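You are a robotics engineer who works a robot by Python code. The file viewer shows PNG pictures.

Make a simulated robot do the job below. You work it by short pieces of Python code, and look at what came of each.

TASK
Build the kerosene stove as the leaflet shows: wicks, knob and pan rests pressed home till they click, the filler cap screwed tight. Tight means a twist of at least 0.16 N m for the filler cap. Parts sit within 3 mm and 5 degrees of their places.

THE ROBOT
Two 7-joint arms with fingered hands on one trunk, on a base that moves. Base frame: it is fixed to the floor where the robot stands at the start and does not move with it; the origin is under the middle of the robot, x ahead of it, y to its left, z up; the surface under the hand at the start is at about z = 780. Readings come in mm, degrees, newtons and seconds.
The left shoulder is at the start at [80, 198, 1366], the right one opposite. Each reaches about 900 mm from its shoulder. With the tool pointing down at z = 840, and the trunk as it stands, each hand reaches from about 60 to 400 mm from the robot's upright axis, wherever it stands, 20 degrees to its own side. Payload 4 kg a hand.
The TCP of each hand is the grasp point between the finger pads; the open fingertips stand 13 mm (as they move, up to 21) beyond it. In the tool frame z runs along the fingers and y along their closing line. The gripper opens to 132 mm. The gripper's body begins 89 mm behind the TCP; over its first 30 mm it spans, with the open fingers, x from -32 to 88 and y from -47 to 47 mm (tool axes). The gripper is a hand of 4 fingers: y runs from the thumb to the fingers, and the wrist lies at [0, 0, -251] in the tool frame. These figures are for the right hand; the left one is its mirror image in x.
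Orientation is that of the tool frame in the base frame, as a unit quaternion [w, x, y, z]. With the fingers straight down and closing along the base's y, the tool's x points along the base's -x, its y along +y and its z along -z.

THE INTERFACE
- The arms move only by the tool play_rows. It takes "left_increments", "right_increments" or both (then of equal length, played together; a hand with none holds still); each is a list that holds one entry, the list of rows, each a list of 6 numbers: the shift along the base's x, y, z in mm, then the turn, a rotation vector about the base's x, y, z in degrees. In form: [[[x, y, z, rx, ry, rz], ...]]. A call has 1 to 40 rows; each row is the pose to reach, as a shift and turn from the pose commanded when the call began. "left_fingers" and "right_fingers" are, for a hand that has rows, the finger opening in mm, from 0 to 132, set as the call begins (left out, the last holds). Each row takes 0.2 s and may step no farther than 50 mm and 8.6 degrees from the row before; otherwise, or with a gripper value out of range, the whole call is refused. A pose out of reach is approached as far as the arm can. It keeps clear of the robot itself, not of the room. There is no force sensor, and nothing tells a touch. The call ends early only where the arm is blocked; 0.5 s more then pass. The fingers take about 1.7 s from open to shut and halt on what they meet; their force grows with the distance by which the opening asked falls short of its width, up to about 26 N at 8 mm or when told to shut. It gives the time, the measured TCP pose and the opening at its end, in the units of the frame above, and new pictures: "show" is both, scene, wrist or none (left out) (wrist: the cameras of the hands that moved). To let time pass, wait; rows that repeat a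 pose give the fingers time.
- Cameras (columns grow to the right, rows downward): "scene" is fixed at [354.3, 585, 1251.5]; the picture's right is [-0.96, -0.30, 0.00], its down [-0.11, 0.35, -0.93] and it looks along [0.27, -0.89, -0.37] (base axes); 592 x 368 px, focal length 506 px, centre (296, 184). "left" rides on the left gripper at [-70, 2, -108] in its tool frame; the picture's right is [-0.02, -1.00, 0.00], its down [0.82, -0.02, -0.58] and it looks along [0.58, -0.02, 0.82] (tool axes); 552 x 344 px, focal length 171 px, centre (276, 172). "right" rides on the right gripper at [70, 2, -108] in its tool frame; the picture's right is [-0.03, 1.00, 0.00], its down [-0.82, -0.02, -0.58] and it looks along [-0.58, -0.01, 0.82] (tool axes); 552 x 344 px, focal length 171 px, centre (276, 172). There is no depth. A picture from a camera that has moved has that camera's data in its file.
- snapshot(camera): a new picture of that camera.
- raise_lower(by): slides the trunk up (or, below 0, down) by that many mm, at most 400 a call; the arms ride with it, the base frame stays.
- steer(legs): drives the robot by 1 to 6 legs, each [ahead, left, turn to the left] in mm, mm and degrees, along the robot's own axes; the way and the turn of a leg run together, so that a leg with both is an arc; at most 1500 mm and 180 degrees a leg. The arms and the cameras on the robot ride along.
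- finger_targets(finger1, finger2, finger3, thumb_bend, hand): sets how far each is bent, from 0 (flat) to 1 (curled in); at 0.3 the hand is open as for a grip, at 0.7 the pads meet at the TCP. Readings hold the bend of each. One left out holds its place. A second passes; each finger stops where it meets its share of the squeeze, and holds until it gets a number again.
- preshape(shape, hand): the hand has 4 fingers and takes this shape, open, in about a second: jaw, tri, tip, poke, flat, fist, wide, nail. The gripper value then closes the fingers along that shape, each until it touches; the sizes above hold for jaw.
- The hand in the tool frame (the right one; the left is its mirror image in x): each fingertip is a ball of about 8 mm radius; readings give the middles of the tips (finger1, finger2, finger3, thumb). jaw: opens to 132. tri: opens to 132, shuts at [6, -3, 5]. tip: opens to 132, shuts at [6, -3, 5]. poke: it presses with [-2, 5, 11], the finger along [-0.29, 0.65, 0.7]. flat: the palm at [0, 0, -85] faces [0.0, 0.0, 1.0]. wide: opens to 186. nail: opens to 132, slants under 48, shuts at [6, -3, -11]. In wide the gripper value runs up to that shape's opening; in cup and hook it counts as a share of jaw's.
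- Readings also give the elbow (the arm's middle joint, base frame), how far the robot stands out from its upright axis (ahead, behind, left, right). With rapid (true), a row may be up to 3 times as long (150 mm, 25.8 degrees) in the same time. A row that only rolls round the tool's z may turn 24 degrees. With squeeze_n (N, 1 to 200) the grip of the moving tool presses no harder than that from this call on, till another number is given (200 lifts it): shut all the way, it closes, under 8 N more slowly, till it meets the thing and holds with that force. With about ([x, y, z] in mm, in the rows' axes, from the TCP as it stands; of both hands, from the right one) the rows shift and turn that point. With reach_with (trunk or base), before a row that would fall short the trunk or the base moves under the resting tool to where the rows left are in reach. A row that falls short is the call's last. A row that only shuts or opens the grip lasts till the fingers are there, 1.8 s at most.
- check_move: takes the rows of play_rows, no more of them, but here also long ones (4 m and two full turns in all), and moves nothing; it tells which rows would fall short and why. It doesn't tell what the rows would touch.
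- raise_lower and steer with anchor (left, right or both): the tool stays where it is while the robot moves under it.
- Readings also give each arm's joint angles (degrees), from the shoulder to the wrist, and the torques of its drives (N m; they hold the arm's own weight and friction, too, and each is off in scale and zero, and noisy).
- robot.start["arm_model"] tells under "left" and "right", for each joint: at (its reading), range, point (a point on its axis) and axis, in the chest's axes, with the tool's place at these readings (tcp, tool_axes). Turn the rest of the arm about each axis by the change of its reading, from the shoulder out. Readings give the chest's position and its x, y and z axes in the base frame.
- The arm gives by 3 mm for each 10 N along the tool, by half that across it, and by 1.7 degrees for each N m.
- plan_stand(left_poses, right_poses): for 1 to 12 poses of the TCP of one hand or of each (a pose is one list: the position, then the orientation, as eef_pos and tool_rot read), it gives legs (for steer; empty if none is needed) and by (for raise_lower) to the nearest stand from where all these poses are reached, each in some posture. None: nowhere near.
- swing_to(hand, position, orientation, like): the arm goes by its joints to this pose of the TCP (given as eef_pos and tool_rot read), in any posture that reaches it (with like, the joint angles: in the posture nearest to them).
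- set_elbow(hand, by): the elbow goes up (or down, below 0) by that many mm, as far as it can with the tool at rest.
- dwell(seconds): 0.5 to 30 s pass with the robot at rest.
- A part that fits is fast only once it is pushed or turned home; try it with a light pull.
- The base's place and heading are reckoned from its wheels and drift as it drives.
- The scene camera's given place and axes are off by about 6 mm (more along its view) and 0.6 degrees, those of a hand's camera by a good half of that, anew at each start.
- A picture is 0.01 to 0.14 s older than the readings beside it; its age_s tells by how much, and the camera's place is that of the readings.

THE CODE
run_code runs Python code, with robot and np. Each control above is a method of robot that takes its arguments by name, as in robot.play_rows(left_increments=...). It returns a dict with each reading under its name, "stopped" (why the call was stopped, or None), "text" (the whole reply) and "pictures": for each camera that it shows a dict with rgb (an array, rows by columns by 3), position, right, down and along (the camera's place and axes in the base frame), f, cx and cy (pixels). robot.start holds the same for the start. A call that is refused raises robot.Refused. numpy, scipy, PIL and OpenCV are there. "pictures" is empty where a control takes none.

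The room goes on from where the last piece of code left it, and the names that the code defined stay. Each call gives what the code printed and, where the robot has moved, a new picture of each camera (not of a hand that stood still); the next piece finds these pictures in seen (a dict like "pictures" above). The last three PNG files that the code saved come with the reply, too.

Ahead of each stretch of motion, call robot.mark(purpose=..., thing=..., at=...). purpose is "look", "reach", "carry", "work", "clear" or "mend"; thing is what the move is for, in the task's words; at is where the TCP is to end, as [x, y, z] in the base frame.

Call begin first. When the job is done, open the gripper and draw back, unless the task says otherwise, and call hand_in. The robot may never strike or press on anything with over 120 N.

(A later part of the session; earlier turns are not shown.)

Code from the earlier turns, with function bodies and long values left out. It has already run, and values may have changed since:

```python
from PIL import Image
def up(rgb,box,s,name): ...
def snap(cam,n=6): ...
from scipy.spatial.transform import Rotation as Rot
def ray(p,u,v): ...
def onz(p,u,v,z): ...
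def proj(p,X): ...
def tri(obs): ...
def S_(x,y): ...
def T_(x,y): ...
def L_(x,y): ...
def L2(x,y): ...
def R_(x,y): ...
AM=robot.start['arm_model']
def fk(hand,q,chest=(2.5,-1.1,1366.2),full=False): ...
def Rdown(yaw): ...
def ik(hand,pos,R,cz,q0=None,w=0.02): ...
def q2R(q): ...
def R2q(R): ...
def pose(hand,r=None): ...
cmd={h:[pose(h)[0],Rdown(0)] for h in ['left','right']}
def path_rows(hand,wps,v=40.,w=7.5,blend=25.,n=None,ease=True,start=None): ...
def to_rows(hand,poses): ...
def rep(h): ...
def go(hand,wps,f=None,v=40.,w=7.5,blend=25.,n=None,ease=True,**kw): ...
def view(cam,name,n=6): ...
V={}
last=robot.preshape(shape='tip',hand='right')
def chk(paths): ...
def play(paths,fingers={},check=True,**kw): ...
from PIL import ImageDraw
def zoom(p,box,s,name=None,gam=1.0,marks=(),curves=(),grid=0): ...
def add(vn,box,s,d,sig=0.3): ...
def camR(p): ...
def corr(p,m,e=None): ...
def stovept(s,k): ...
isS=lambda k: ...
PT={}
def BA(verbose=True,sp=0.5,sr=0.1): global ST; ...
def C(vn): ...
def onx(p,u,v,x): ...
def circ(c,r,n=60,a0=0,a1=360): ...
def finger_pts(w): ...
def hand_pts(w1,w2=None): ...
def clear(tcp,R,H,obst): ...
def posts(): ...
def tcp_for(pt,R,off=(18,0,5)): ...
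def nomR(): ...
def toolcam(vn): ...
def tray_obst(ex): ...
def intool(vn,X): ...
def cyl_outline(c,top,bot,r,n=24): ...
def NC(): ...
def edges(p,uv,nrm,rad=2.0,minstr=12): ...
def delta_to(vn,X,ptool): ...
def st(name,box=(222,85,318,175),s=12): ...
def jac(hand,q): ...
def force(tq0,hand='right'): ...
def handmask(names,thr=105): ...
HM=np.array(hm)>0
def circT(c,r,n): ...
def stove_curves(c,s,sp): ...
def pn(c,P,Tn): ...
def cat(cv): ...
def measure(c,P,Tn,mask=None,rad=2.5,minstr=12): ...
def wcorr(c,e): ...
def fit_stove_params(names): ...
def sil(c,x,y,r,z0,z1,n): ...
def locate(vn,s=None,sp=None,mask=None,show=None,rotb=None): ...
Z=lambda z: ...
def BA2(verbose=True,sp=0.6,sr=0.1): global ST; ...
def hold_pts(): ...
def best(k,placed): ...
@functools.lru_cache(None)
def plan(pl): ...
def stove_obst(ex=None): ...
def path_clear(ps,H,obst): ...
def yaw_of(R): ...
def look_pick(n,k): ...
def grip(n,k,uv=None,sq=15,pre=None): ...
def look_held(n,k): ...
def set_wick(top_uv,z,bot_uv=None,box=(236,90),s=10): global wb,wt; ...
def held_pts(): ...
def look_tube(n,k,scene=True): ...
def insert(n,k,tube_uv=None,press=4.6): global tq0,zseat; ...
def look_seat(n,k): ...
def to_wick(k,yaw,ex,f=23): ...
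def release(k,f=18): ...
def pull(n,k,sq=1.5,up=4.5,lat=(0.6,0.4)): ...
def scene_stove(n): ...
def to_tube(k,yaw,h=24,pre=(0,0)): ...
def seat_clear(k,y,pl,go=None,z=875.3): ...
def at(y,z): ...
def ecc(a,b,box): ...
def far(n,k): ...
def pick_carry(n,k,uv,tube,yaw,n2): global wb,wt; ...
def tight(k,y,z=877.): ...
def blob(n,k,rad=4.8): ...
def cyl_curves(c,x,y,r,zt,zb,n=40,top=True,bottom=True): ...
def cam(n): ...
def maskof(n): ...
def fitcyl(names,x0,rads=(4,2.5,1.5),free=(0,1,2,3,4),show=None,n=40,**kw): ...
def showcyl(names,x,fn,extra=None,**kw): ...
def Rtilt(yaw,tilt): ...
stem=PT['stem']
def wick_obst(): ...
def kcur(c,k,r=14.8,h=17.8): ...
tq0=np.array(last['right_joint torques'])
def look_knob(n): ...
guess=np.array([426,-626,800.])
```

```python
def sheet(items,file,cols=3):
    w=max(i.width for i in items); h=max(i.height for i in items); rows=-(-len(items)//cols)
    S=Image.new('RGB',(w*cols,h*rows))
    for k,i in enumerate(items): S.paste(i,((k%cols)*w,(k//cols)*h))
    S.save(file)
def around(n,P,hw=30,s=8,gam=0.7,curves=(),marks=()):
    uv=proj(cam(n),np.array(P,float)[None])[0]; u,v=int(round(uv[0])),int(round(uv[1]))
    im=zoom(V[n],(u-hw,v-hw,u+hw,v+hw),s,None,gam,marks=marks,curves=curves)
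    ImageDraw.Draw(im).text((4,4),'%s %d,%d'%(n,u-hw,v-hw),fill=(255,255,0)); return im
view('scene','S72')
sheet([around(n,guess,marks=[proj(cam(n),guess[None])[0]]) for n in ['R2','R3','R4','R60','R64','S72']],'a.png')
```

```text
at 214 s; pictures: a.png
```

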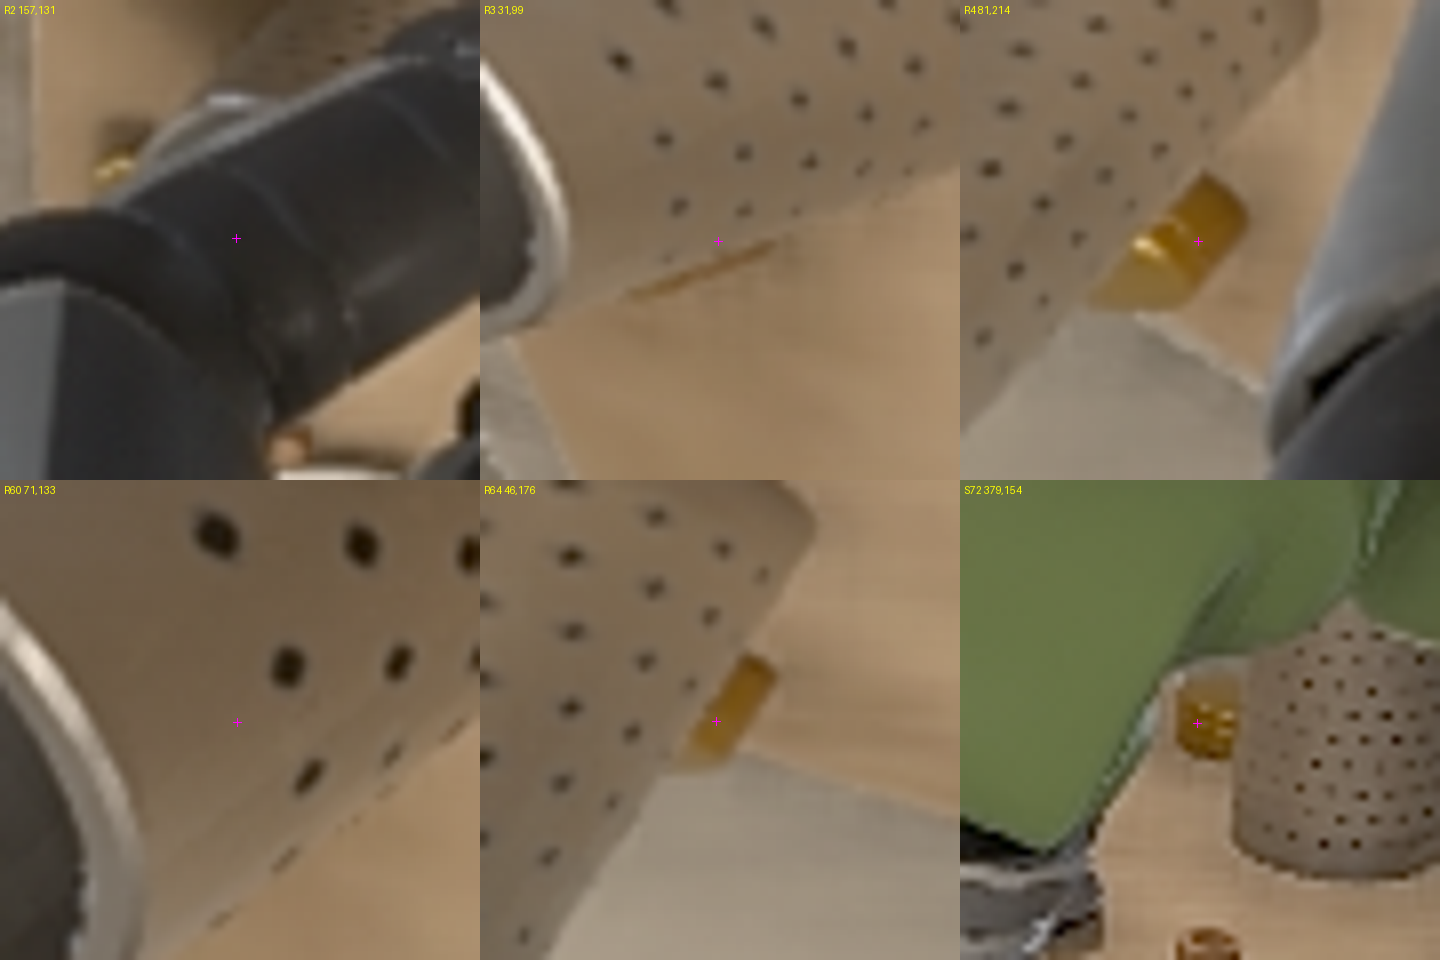

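```python
x=[416,-640,15.5,808,788.5]
def shw(names,x,hw=22,s=11,file='a.png',cols=3):
    sheet([around(n,[x[0],x[1],(x[3]+x[4])/2],hw,s,curves=[proj(cam(n),cat(cyl_curves(cam(n),*x))[0])]) for n in names],file,cols)
shw(['R2','R3','R4','R5','R64','S72'],x)
```

```text
at 214 s; pictures: a.png
```

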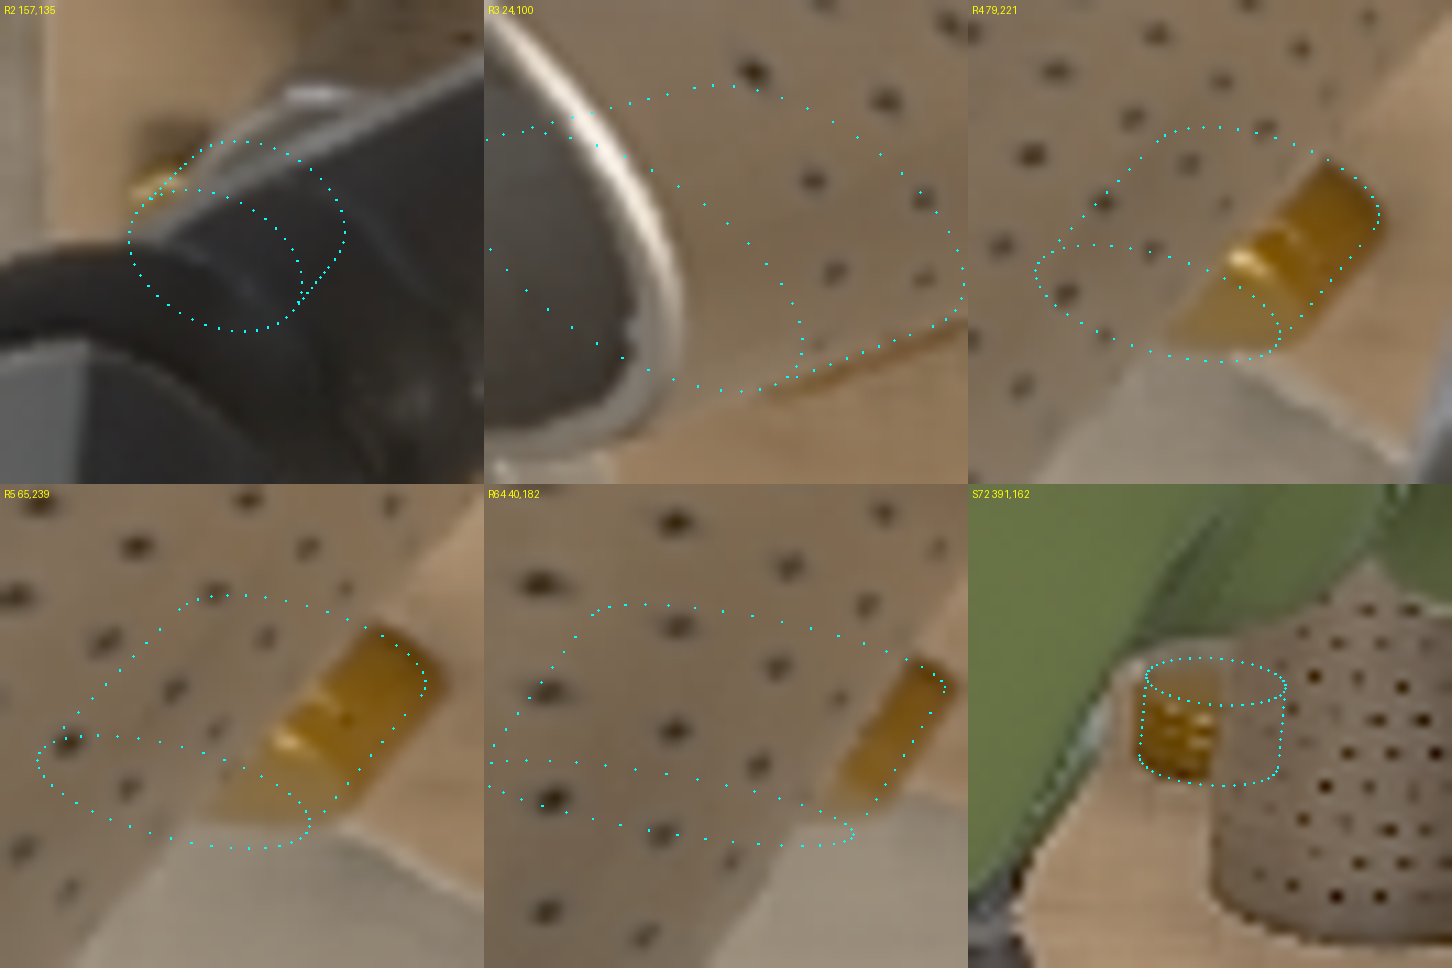

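```python
zoom(V['R3'],(0,0,300,344),3,'a.png',gam=0.7)
zoom(V['R2'],(0,0,300,344),3,'b.png',gam=0.7)
zoom(V['S72'],(330,60,592,260),5,'c.png',gam=0.7)
for n in ['R0','R3','R60','R64']: print(n,V[n]['read']['right_elbow'] if 'right_elbow' in V[n]['read'] else V[n]['read'].keys(),V[n]['tp'],yaw_of(V[n]['tR']))
```

```text
R0 [105.1, -224.0, 1148.2] [ 303.  -435.  1005.9] 0.00011459155902601188
R3 [141.5, -220.6, 1075.1] [ 411.7 -332.   914.5] -0.0
R60 [178.9, -272.6, 1083.0] [ 423.5 -456.8  830.1] -5.1582898493762945
R64 [57.5, -192.9, 1049.9] [ 440.1 -324.   812.5] -25.031316151534412
at 214 s; pictures: a.png, b.png, c.png
```

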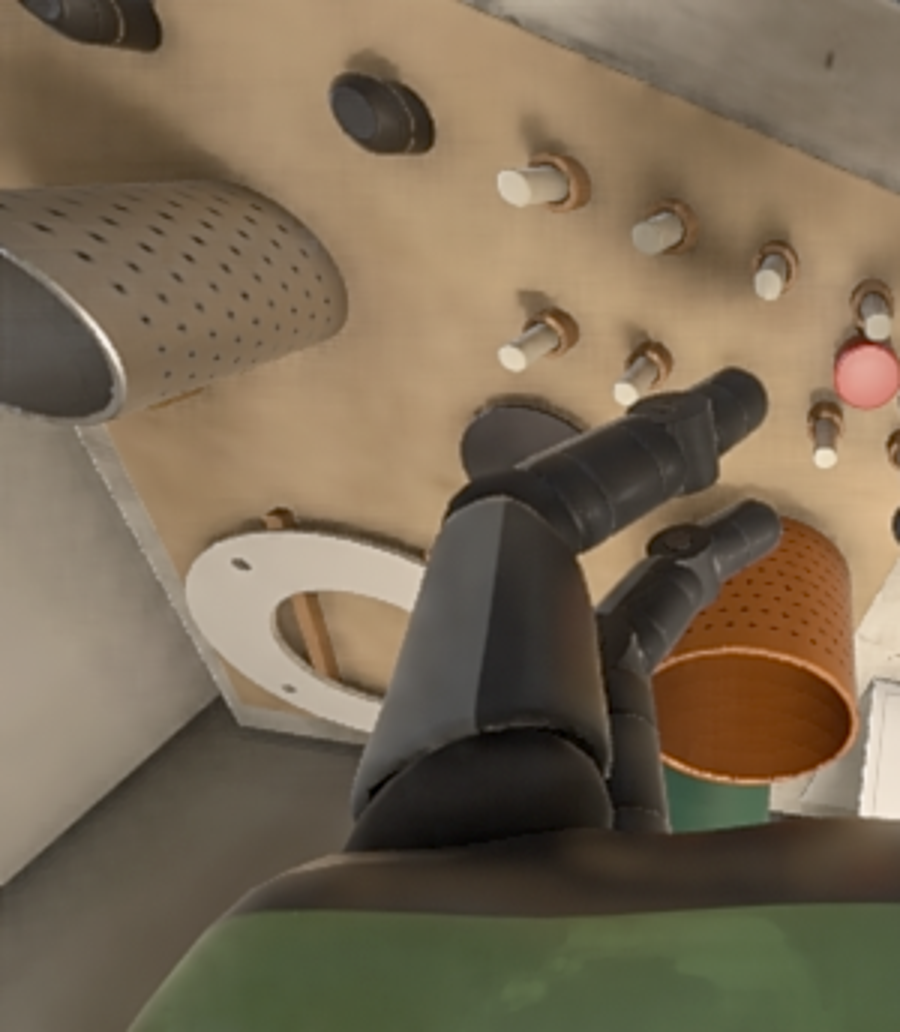

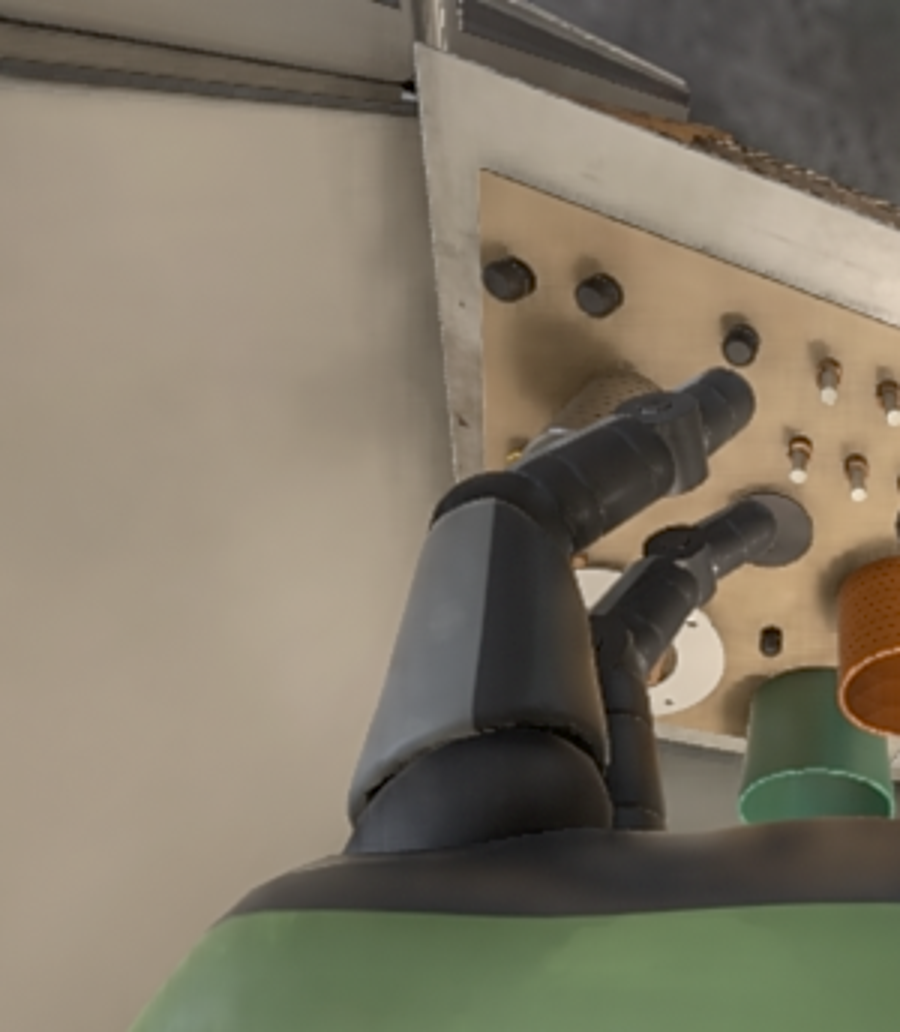

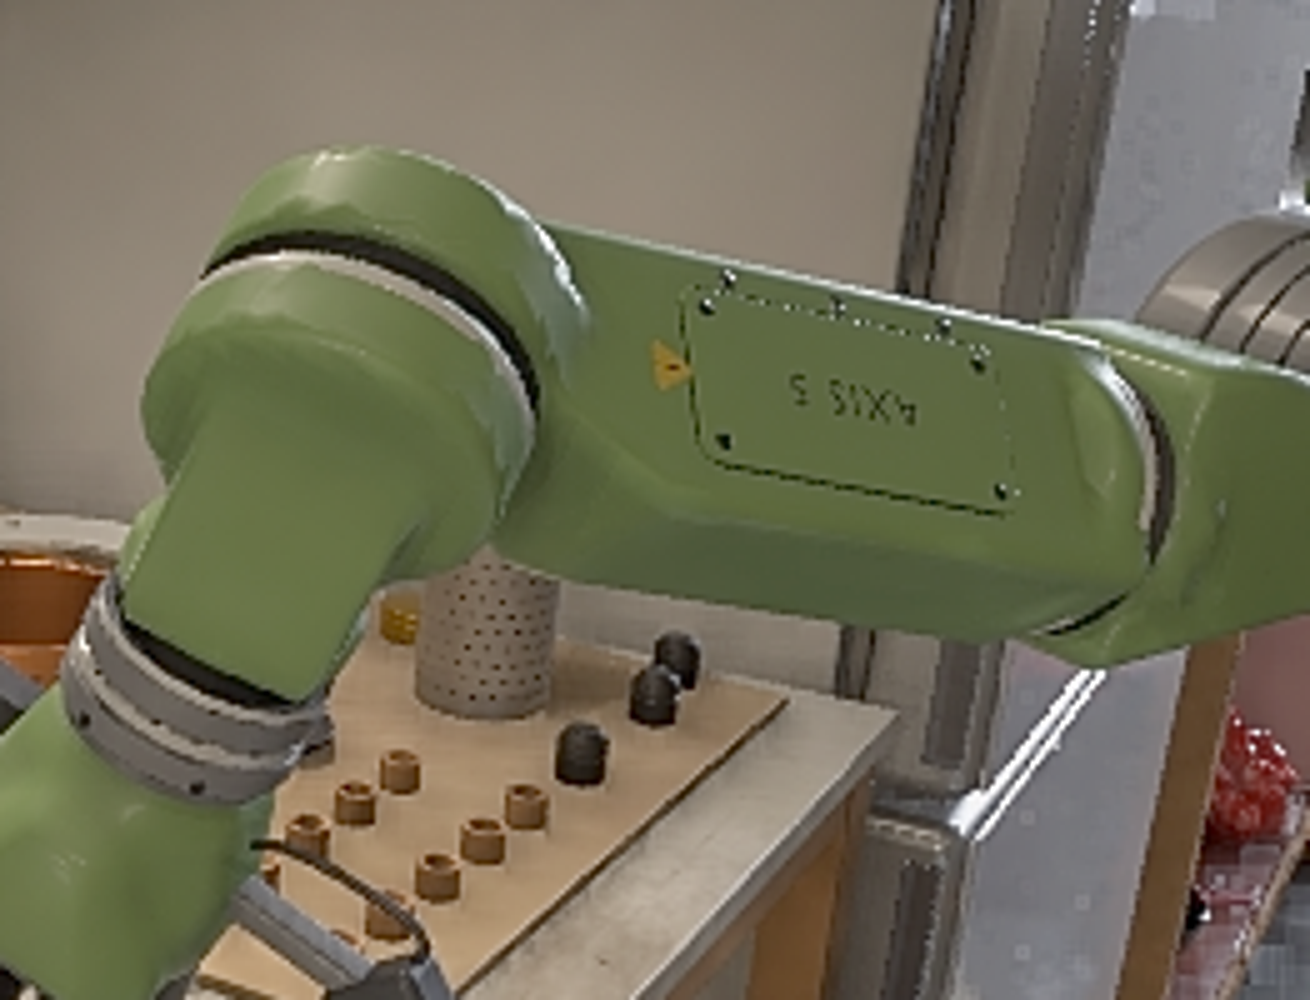

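```python
c2=cam('R2'); c3=cam('R3'); cs=cam('S72')
print('table edge',onz(c2,415/3,45/3,781),onz(c2,455/3,478/3,781),onz(c3,78/3,428/3,781),onz(c3,240/3,725/3,781), onz(cs,330+898/5,60+712/5,781))
print('tray edge',onz(c2,481/3,168/3,788.5),onz(c2,484/3,470/3,788.5),onz(c3,107/3,425/3,788.5))
def bearing(c,pts):
    ds=[ray(c,*p)[1] for p in pts]; return c['position'][:2],[np.degrees(np.arctan2(d[1],d[0])) for d in ds]
o1,b1=bearing(c2,[(0,80/3),(410/3,113/3)]); o2,b2=bearing(cs,[(330+938/5,60),(330+838/5,60+680/5)])
print(b1,b2)
def inter(o1,a1,o2,a2):
    d1=np.array([np.cos(np.radians(a1)),np.sin(np.radians(a1))]); d2=np.array([np.cos(np.radians(a2)),np.sin(np.radians(a2))])
    t=np.linalg.solve(np.c_[d1,-d2],o2-o1); return o1+d1*t[0]
print('fridge front edge',inter(o1,np.mean(b1),o2,np.mean(b2)))
o3,b3=bearing(c3,[(0,888/3),(220/3,697/3)]); o4,b4=bearing(cs,[(327,10),(324,150)]); print(b3,b4,inter(o3,np.mean(b3),o4,np.mean(b4)))
```

```text
table edge [ 190.7 -627.3  781. ] [ 431.4 -715.4  781. ] [ 452.7 -720.9  781. ] [ 712.9 -816.6  781. ] [ 188.8 -626.6  781. ]
tray edge [ 240.  -611.6  788.5] [ 420.9 -684.8  788.5] [ 448.2 -693.1  788.5]
[np.float64(-95.54311141966222), np.float64(-95.93674429712331)] [np.float64(-96.19855013345291), np.float64(-96.30401004918366)]
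fridge front edge [ 219.1 -620.1]
[np.float64(-55.46108501921096), np.float64(-55.259130628695225)] [np.float64(-76.29070226517887), np.float64(-76.3052924517232)] [ 696.4 -837.8]
at 214 s; pictures: none, as the robot has not moved
```

```python
E=np.array([[205,-660,z] for z in np.linspace(781,1200,12)])
B=np.array([[696.4,-837.8,z] for z in np.linspace(781,1200,12)])
ims=[]
for n in ['R40','R61','R6','R64','R7','R62']:
    c=cam(n); im=zoom(V[n],(0,0,552,344),1.5,None,0.7,curves=[proj(c,E),(proj(c,B),(255,255,0))]); ImageDraw.Draw(im).text((4,4),n,fill=(255,255,0)); ims.append(im)
sheet(ims,'a.png',2)
```

```text
at 214 s; pictures: a.png
```

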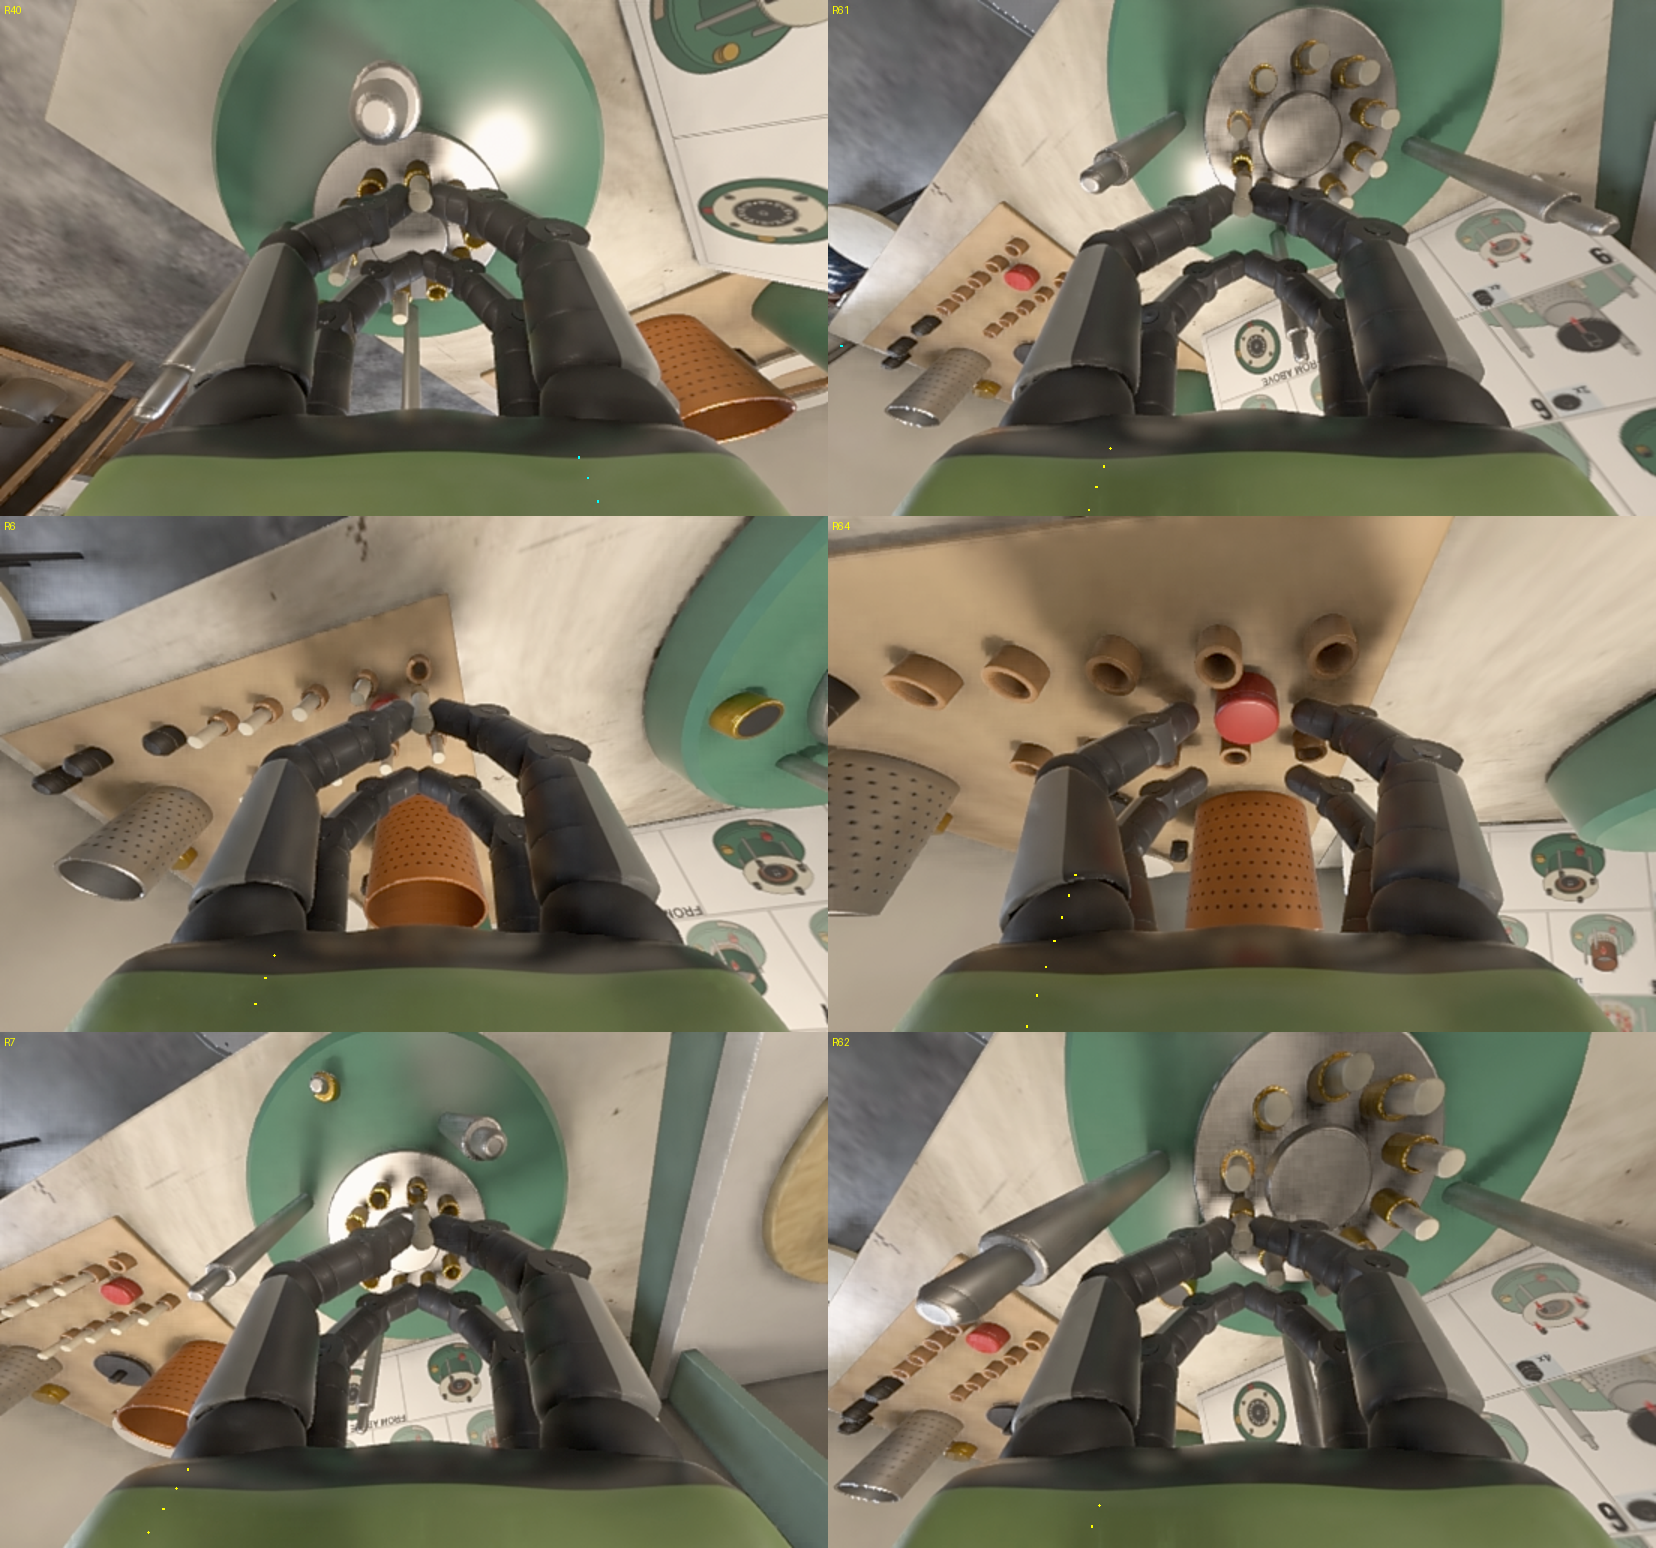

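```python
ims=[]
for n,box in [('R61',(0,200,60,260)),('R62',(0,235,60,295)),('R63',(0,235,60,295))]:
    c=cam(n); cur=[]
    for t,col in [(0,(0,255,255)),(20,(255,255,0)),(40,(255,0,255)),(60,(0,255,0))]:
        e=np.array([217.5,-637.5])+t*np.array([np.cos(np.radians(-96)),np.sin(np.radians(-96))])
        cur.append((proj(c,np.array([[e[0],e[1],z] for z in np.linspace(700,900,40)])),col))
    ims.append(zoom(V[n],box,9,None,0.7,curves=cur))
sheet(ims,'a.png',3)
```

```text
at 214 s; pictures: a.png
```

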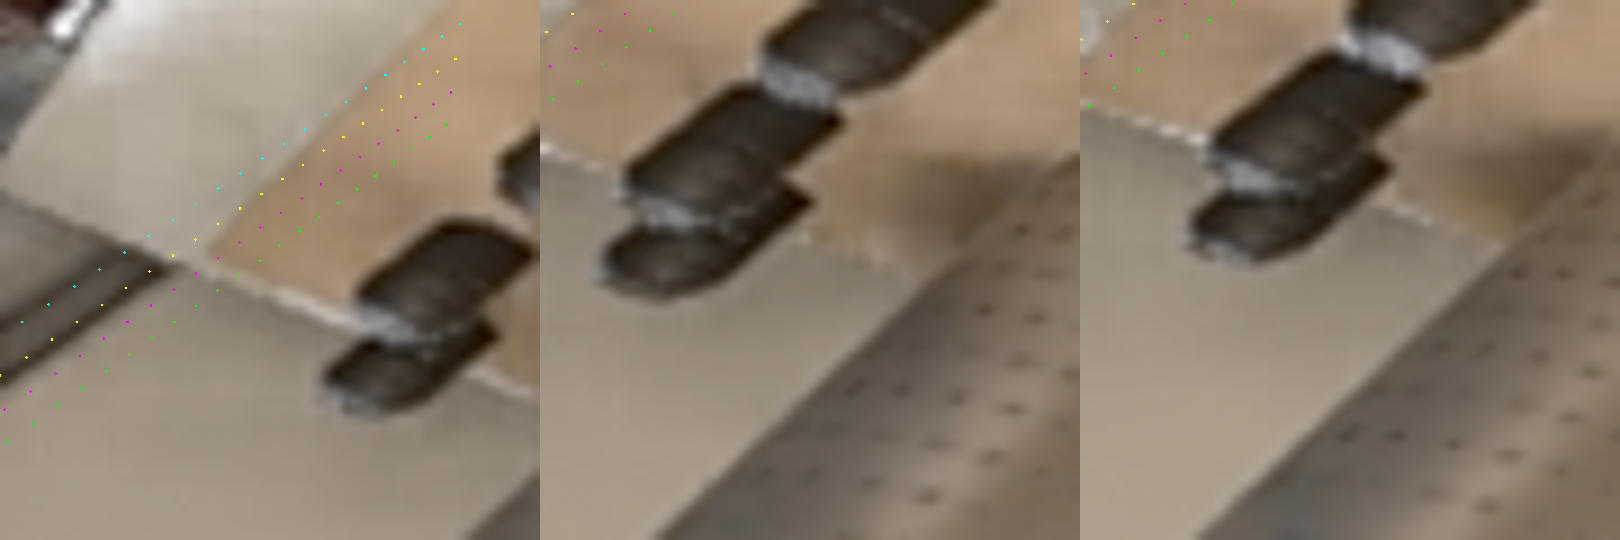

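```python
FR0=np.array([214.6,-665.3]); FRN=np.array([0.337,0.941]); FRN/=np.linalg.norm(FRN)
def fridge(P): return (np.atleast_2d(P)[:,:2]-FR0)@FRN
def armaxes(q,chest,hand='right'):
    m=AM[hand]; R=np.eye(3); t=np.zeros(3); P=[];A=[]
    for i in range(7):
        a=np.array(m['axis'][i]);p=np.array(m['point'][i]); a=a/np.linalg.norm(a)
        P.append(R@p+t+chest); A.append(R@a)
        Ri=Rot.from_rotvec(a*np.radians(q[i]-m['at'][i])).as_matrix()
        t=t+R@(p-Ri@p); R=R@Ri
    return np.array(P),np.array(A)
print([k for k in last.keys()])
q=np.array(last['right_joint angles']); ch=[v for k,v in last.items() if 'chest' in k]; print(q,ch)
P,A=armaxes(q,np.array([2.5,-1.1,np.array(ch[0]).ravel()[2]])); print(P,A)
p,R=pose('right'); W=p+R@[0,0,-251]; print(W)
def ring3(c,a,r,n=40):
    a=a/np.linalg.norm(a); u=np.cross(a,[0.3,0.5,0.8]); u/=np.linalg.norm(u); v=np.cross(a,u); t=np.linspace(0,2*np.pi,n,endpoint=False)
    return c+r*(np.outer(np.cos(t),u)+np.outer(np.sin(t),v))
cs=cam('S72')
zoom(V['S72'],(330,70,480,220),7,'a.png',gam=0.7,curves=[(proj(cs,ring3(W+A[5]*d,A[5],45)),col) for d,col in [(-45,(255,0,255)),(0,(0,255,255)),(45,(255,255,0))]])
```

```text
['stopped', 'text', 'time', 'left_eef_pos', 'left_tool_rot', 'left_gripper_width', 'left_shape', 'left_bend', 'left_fingertips', 'left_joint angles', 'left_joint torques', 'left_elbow', 'right_eef_pos', 'right_tool_rot', 'right_gripper_width', 'right_shape', 'right_bend', 'right_fingertips', 'right_joint angles', 'right_joint torques', 'right_elbow', "right joints allow a turn about the tool's z of", 'trunk travel left (down, up)', 'robot x, y, heading', 'stands out', 'chest position', 'chest axes', 'pictures']
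[-36.6   4.5   8.9  90.9 127.1 108.9 105.2] [[1.7, 2.2, 1386.1], [[1.0, 0.0, -0.0017], [0.0, 1.0, -0.0012], [0.0017, 0.0012, 1.0]]]
[[  80.3 -196.9 1486.6]
 [  80.4 -197.1 1386.6]
 [  91.3 -189.4 1219.3]
 [ 150.9 -145.5 1064.3]
 [ 233.9  -83.8 1053.5]
 [ 395.3   36.1 1104.8]
 [ 421.8   28.9 1040.5]] [[ 0.  -0.  -1. ]
 [ 0.6 -0.8  0. ]
 [ 0.6 -0.8  0. ]
 [ 0.6 -0.8  0. ]
 [ 0.8  0.6  0.2]
 [ 0.2  0.8 -0.5]
 [ 0.4 -0.1 -0.9]]
[ 397.4   38.3 1104.5]
at 214 s; pictures: a.png
```

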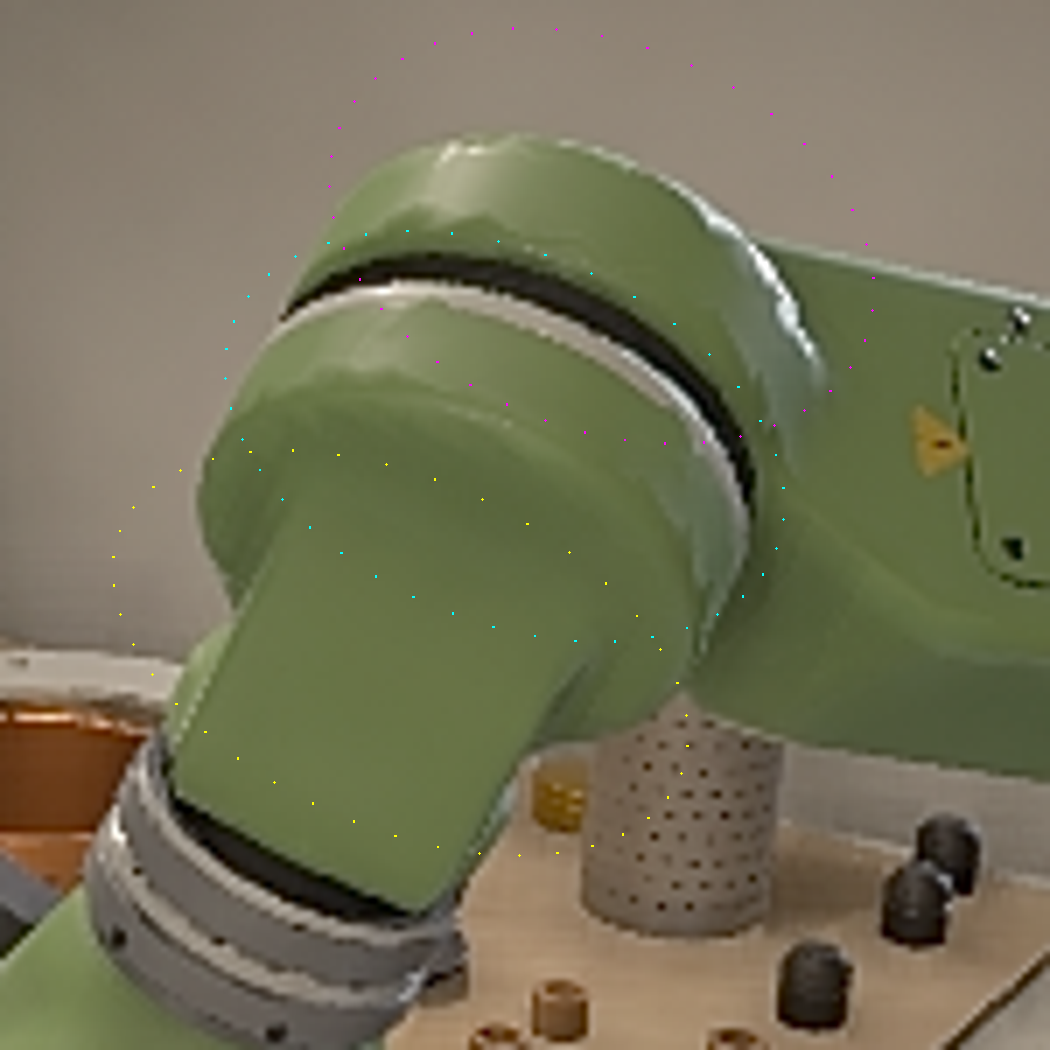

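```python
def body_pts():
    out=[]
    for z in (-92,-104,-119,-135):
        for x in np.linspace(-32,40,7):
            for y in (-47,47): out.append([x,y,z,0])
        for y in np.linspace(-47,47,9): out.append([-32,y,z,0])
        for x in np.linspace(40,88,7):
            for y in (-24,-12,0,12,24): out.append([x,y,z+3,0])
    return np.array(out,float)
neck=PT['neck']; print(neck)
OB=posts()+[(581.6+42.1*np.cos(np.radians(20.5+36*k)),-12.2+42.1*np.sin(np.radians(20.5+36*k)),880,5.5) for k in range(10)]+[(stem[0],stem[1],864.5,15)]
for y in range(-50,211,10):
    R=Rdown(y); t=np.array([neck[0],neck[1],848])
    print(y,[round(clear(t,R,H,OB),1) for H in (hand_pts(12),hand_pts(30),body_pts())])
capx=np.array([417.5,-641,805]); OT=[(380,-566,876.5,30.6),(600,-625,812,100)]
for y in range(-90,20,10):
    R=Rdown(y); print('tray',y,[round(clear(capx,R,H,OT),1) for H in (hand_pts(12),hand_pts(36),body_pts())],round((fridge(hand_pts(36)[:,:3]@R.T+capx)-hand_pts(36)[:,3]).min()))
```

```text
[ 552.4 -118.7  846.7]
-50 [np.float64(12.0), np.float64(9.5), np.float64(0.0)]
-40 [np.float64(13.3), np.float64(10.7), np.float64(0.0)]
-30 [np.float64(12.1), np.float64(9.6), np.float64(3.7)]
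-20 [np.float64(13.1), np.float64(10.5), np.float64(15.5)]
-10 [np.float64(12.9), np.float64(10.3), np.float64(11.3)]
0 [np.float64(12.0), np.float64(9.6), np.float64(12.1)]
10 [np.float64(13.2), np.float64(10.7), np.float64(18.7)]
20 [np.float64(12.1), np.float64(9.6), np.float64(23.1)]
30 [np.float64(13.8), np.float64(12.0), np.float64(25.2)]
40 [np.float64(18.2), np.float64(16.5), np.float64(25.0)]
50 [np.float64(15.6), np.float64(12.6), np.float64(22.5)]
60 [np.float64(14.7), np.float64(12.2), np.float64(17.7)]
70 [np.float64(17.1), np.float64(15.3), np.float64(15.5)]
80 [np.float64(16.2), np.float64(14.4), np.float64(14.8)]
90 [np.float64(14.0), np.float64(11.4), np.float64(17.4)]
100 [np.float64(15.1), np.float64(12.1), np.float64(22.1)]
110 [np.float64(17.9), np.float64(16.3), np.float64(24.4)]
120 [np.float64(13.6), np.float64(11.7), np.float64(24.5)]
130 [np.float64(12.0), np.float64(9.5), np.float64(22.3)]
140 [np.float64(13.3), np.float64(10.7), np.float64(17.9)]
150 [np.float64(12.1), np.float64(9.6), np.float64(11.2)]
160 [np.float64(13.1), np.float64(10.5), np.float64(10.9)]
170 [np.float64(12.9), np.float64(10.3), np.float64(14.3)]
180 [np.float64(12.0), np.float64(9.6), np.float64(2.6)]
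190 [np.float64(13.2), np.float64(10.7), np.float64(0.0)]
200 [np.float64(12.1), np.float64(9.6), np.float64(0.0)]
210 [np.float64(13.8), np.float64(12.0), np.float64(0.0)]
tray -90 [np.float64(14.4), np.float64(14.4), np.float64(17.5)] 47
tray -80 [np.float64(20.2), np.float64(20.3), np.float64(17.5)] 41
tray -70 [np.float64(26.0), np.float64(26.3), np.float64(17.5)] 36
tray -60 [np.float64(27.7), np.float64(28.1), np.float64(17.5)] 33
tray -50 [np.float64(22.0), np.float64(22.2), np.float64(17.5)] 31
tray -40 [np.float64(16.3), np.float64(16.3), np.float64(17.5)] 30
tray -30 [np.float64(9.5), np.float64(9.4), np.float64(17.5)] 31
tray -20 [np.float64(3.1), np.float64(1.9), np.float64(17.8)] 34
tray -10 [np.float64(-1.8), np.float64(-4.0), np.float64(20.5)] 31
tray 0 [np.float64(-4.3), np.float64(-7.4), np.float64(20.5)] 30
tray 10 [np.float64(-3.8), np.float64(-7.4), np.float64(20.7)] 31
at 214 s; pictures: none, as the robot has not moved
```

```python
RC=Rdown(-60)
p0,R0_=cmd['right']
wps=[(p0+[-8,3,35],None),(np.array([465,10,985.]),Rtilt(-18,-15)),(np.array([440,-150,1000.]),Rtilt(-28,-6)),(np.array([425,-560,945.]),RC),(np.array([417.5,-641,925.]),RC),(np.array([417.5,-641,845.]),RC)]
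ps=path_rows('right',wps,v=42,blend=25)
H=np.vstack([hand_pts(40),body_pts()])
OT=[(380,-566,876.5,30.6),(600,-625,812,100),(561.4,-375.3,885.5,53)]
print(len(ps),path_clear(ps[1:],H,OB[:-1]),path_clear(ps,H,OT))
print(chk({'right':ps}))
```

```text
22 17.0 31.5
every row is in reach
right fingertips at the last pose, as now bent (base frame): [[428.0, -614.0, 840.0], [432.0, -653.0, 840.0], [421.0, -660.0, 840.0], [392.0, -635.0, 839.0]]
at 214 s; pictures: scene
```

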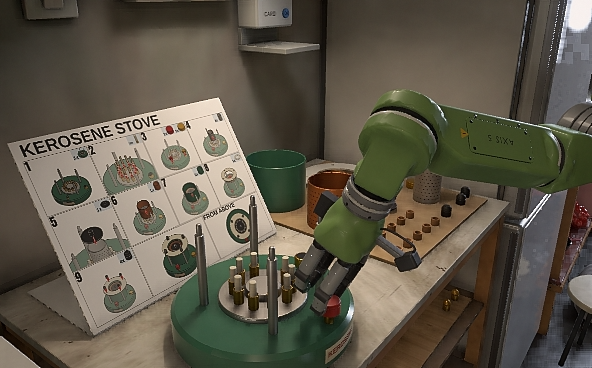

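```python
robot.mark(purpose='clear',thing='knob',at=list(p0+[0,0,6]))
go('right',[(p0+[0,0,2],None)],f=40,n=1)
robot.mark(purpose='reach',thing='filler cap',at=[417.5,-641,845])
ps=path_rows('right',wps,v=42,blend=25)
play({'right':ps},{'right':40})
view('right','R73'); view('scene','S73')
x=fitcyl(['R73'],[417.5,-641,16.8,805.5,788.5],free=(0,1,2,3),show='a.png')
```

```text
right t=214.2 pos [491.3  10.2 874.3] err [ 0.2 -1.1 -1.2] roterr [0.24, -0.08, -0.16] w 17.7
right t=219.1 pos [ 418.4 -641.6  847.4] err [ 0.9 -0.6  2.4] roterr [0.06, 0.1, -0.26] w 39.7
fit [ 408.  -636.8    6.5  805.5  788.5] med px 0.06 [10]
at 219 s; pictures: scene, right, a.png
```

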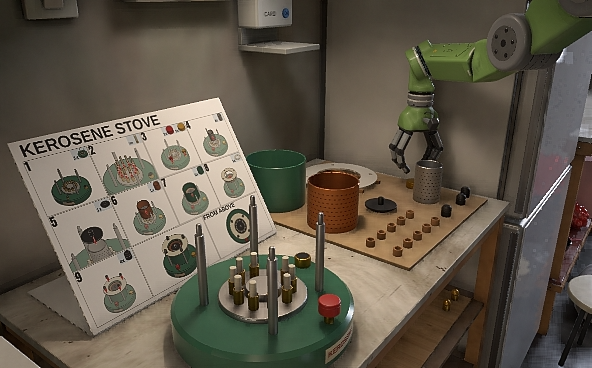

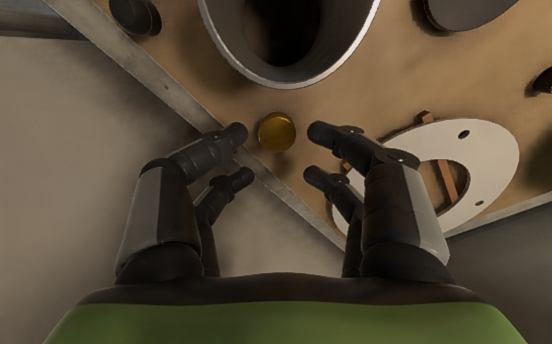

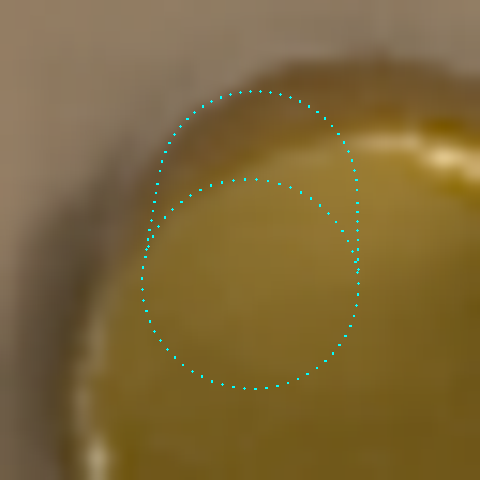

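```python
MASK={'R73':None}
def maskof(n): return MASK[n] if n in MASK else (HM if V[n]['cam']=='right' and n not in('R0','R1') else None)
x=fitcyl(['R73'],[417.5,-641,16.8,805.5,788.5],free=(0,1,2),rads=(3,2,1.2))
shw(['R73','S73','R6','R61','R7','R64'],x,hw=26,s=9)
print(intool if False else '', V['R73']['tp'], cam('R73')['position'])
c=cam('R73'); Rt=camR(c)@camR(NC()).T; p=c['position']-Rt@NC()['position']; print(p, Rt.T@(np.array([x[0],x[1],x[3]])-p))
```

```text
fit [ 418.1 -641.    17.4  805.5  788.5] med px 0.21 [73]
 [ 418.4 -641.6  847.4] [ 386.2 -585.2  954. ]
[ 418.9 -641.2  846. ] [ 0.8 -0.7 40.5]
at 219 s; pictures: a.png
```

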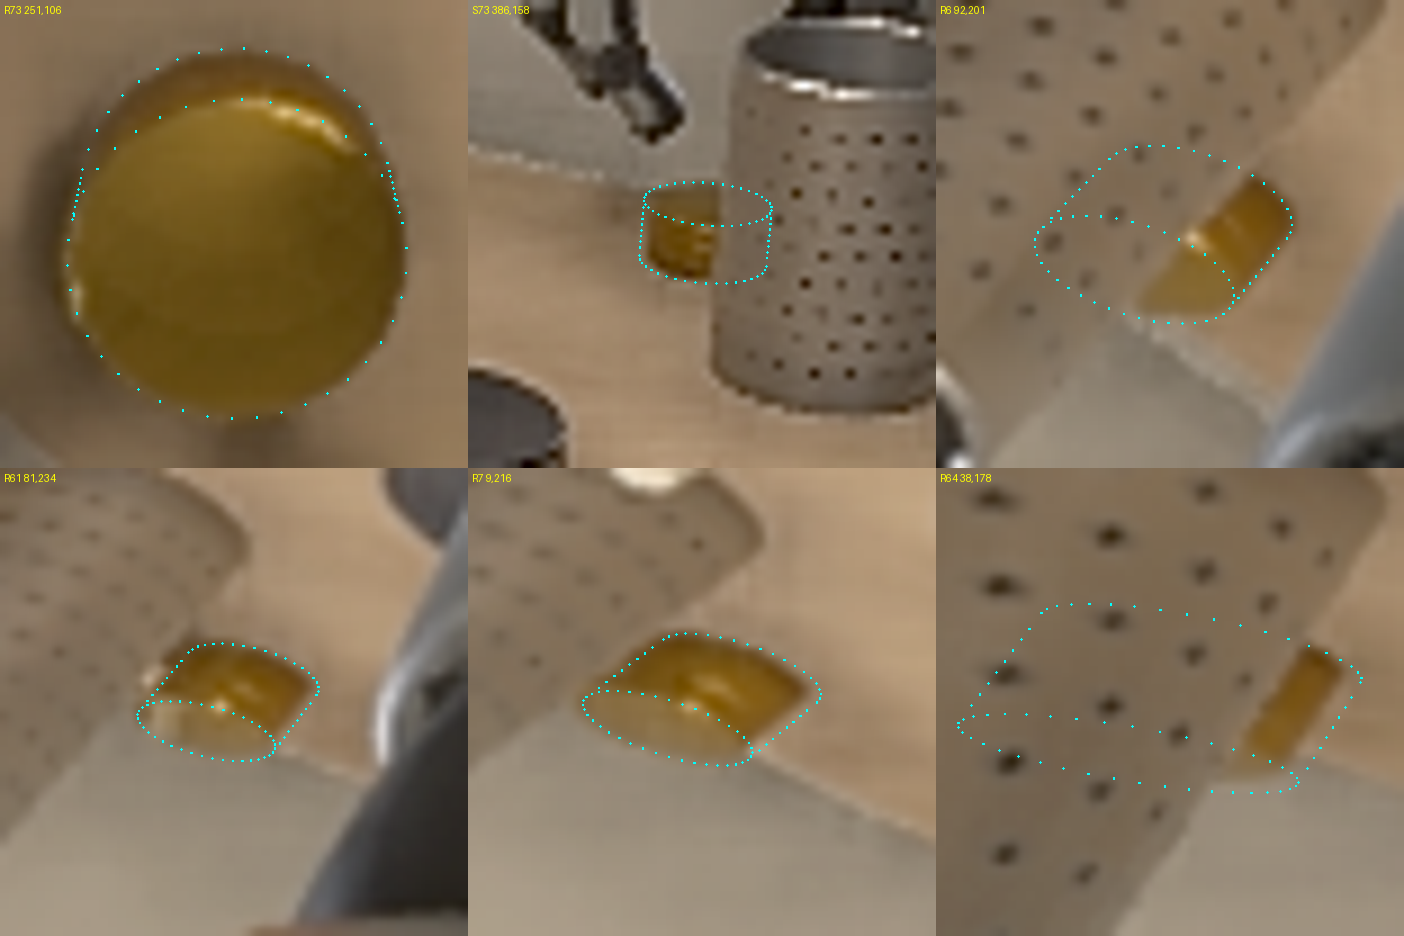

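```python
robot.mark(purpose='reach',thing='filler cap',at=[417.0,-640.8,804])
go('right',[(np.array([417.0,-640.8,804.0]),None)],f=36,v=18)
tqc=np.array(last['right_joint torques'])
go('right',[(cmd['right'][0],None)],f=0,n=1,squeeze_n=8)
view('right','R74'); MASK['R74']=None; view('scene','S74')
print(last['right_fingertips'],last['right_bend'],force(tqc))
zoom(V['R74'],(206,100,346,220),7,'a.png',gam=0.7,curves=[proj(NC(),circ([0,0,-1.0],17.2,50)),(proj(NC(),circ([0,0,16.0],17.2,50)),(255,255,0))])
```

```text
right t=221.2 pos [ 417.8 -640.8  804. ] err [ 0.8 -0.   0. ] roterr [0.0, 0.0, -0.26] w 35.8
right t=222.8 pos [ 417.9 -640.8  803.9] err [ 0.9 -0.  -0.1] roterr [0.0, 0.0, -0.26] w 12.9
[[17.3, 15.0, 5.0], [-17.9, 15.2, 4.9], [-18.7, -13.2, 5.1], [18.8, -11.8, 4.9]] [0.66, 0.66, 0.67, 0.67] (array([-0. ,  0.1,  0.5]), 0.17732330595807122)
at 223 s; pictures: scene, right, a.png
```

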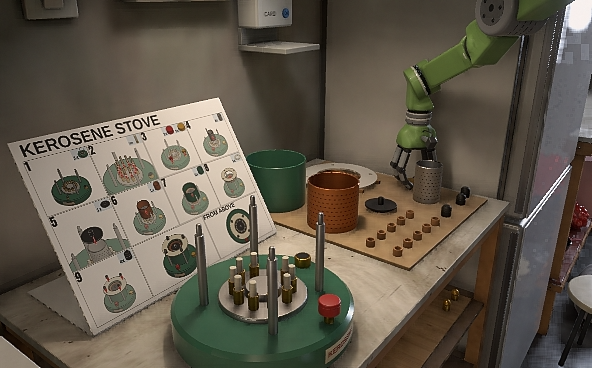

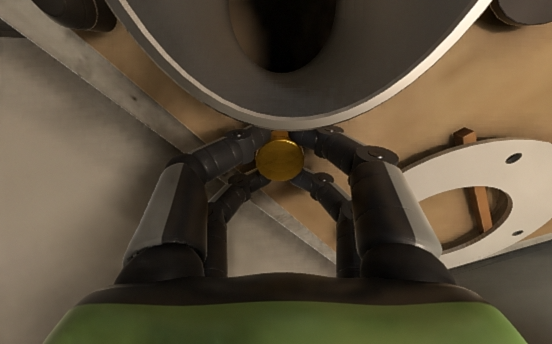

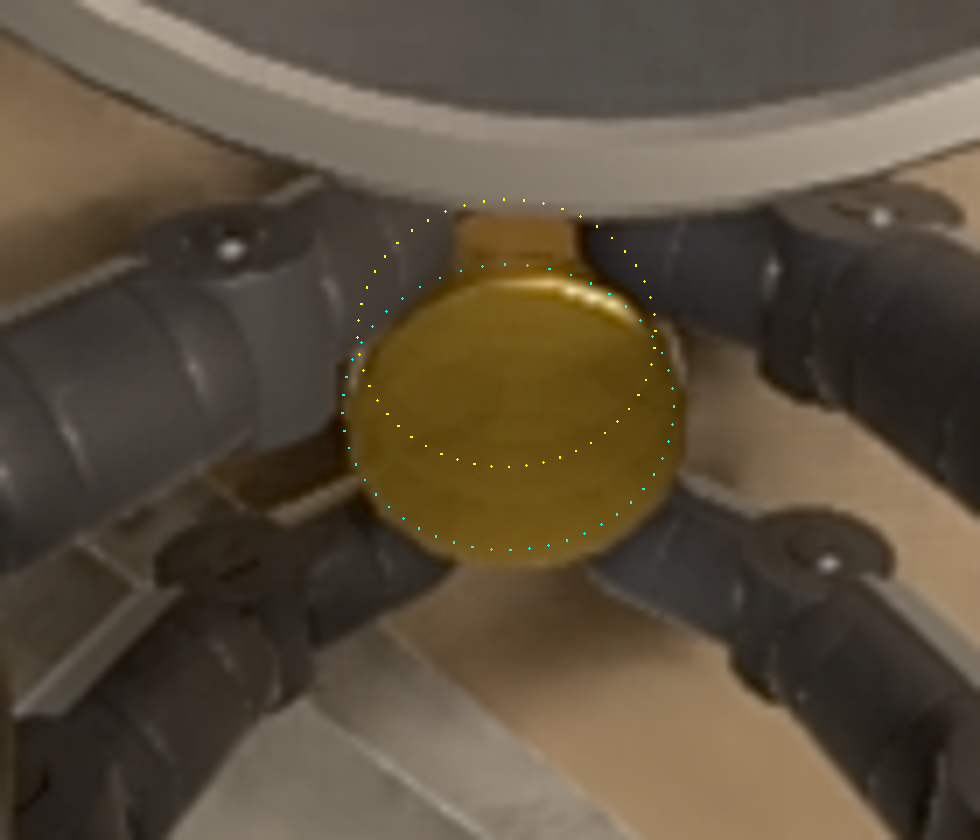

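```python
def yawpath(hand,wps,**kw):
    # wps: (pos,yaw) with unwrapped yaw, tool vertical; splits big turns
    out=[]; p=cmd[hand][0]; y=kw.pop('y0',yaw_of(cmd[hand][1]))
    for q,yy in wps:
        q=np.array(q,float); yy=y if yy is None else yy; k=max(1,int(np.ceil(abs(yy-y)/120)))
        for i in range(1,k+1): out.append((p+(q-p)*i/k,Rdown(y+(yy-y)*i/k)))
        p,y=q,yy
    return path_rows(hand,out,**kw)
tn=np.array([neck[0]-0.7,neck[1]-0.3,872.])
ps=yawpath('right',[([417.0,-640.8,915],-60),([432,-590,935],-45),([535,-180,935],135),([tn[0],tn[1],915],160),(tn,160)],v=40,w=7.8,blend=20)
H=np.vstack([hand_pts(12),body_pts(),np.c_[circ([0,0,16],17,16),np.zeros(16)]])
print(len(ps),path_clear(ps[2:],H,OB),path_clear(ps,H,OT),min((fridge(H[:,:3]@R.T+p)-H[:,3]).min() for p,R in ps))
print(chk({'right':ps}))
```

```text
34 16.1 21.1 34.76358329639788
right hand would fall short: row 27, 28, 29, 30, 31, 32, 33, 34 (row 27: joint 7 at its end (1 is at the shoulder); short by 5.0 mm and 86.0 degrees; another posture of the arm reaches the last pose; with reach_with the robot looks for a place from which the rows are in reach)
right fingertips at the last pose, as now bent (base frame): [[564.0, -139.0, 867.0], [530.0, -127.0, 867.0], [540.0, -100.0, 867.0], [574.0, -114.0, 867.0]]
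at 223 s; pictures: scene
```

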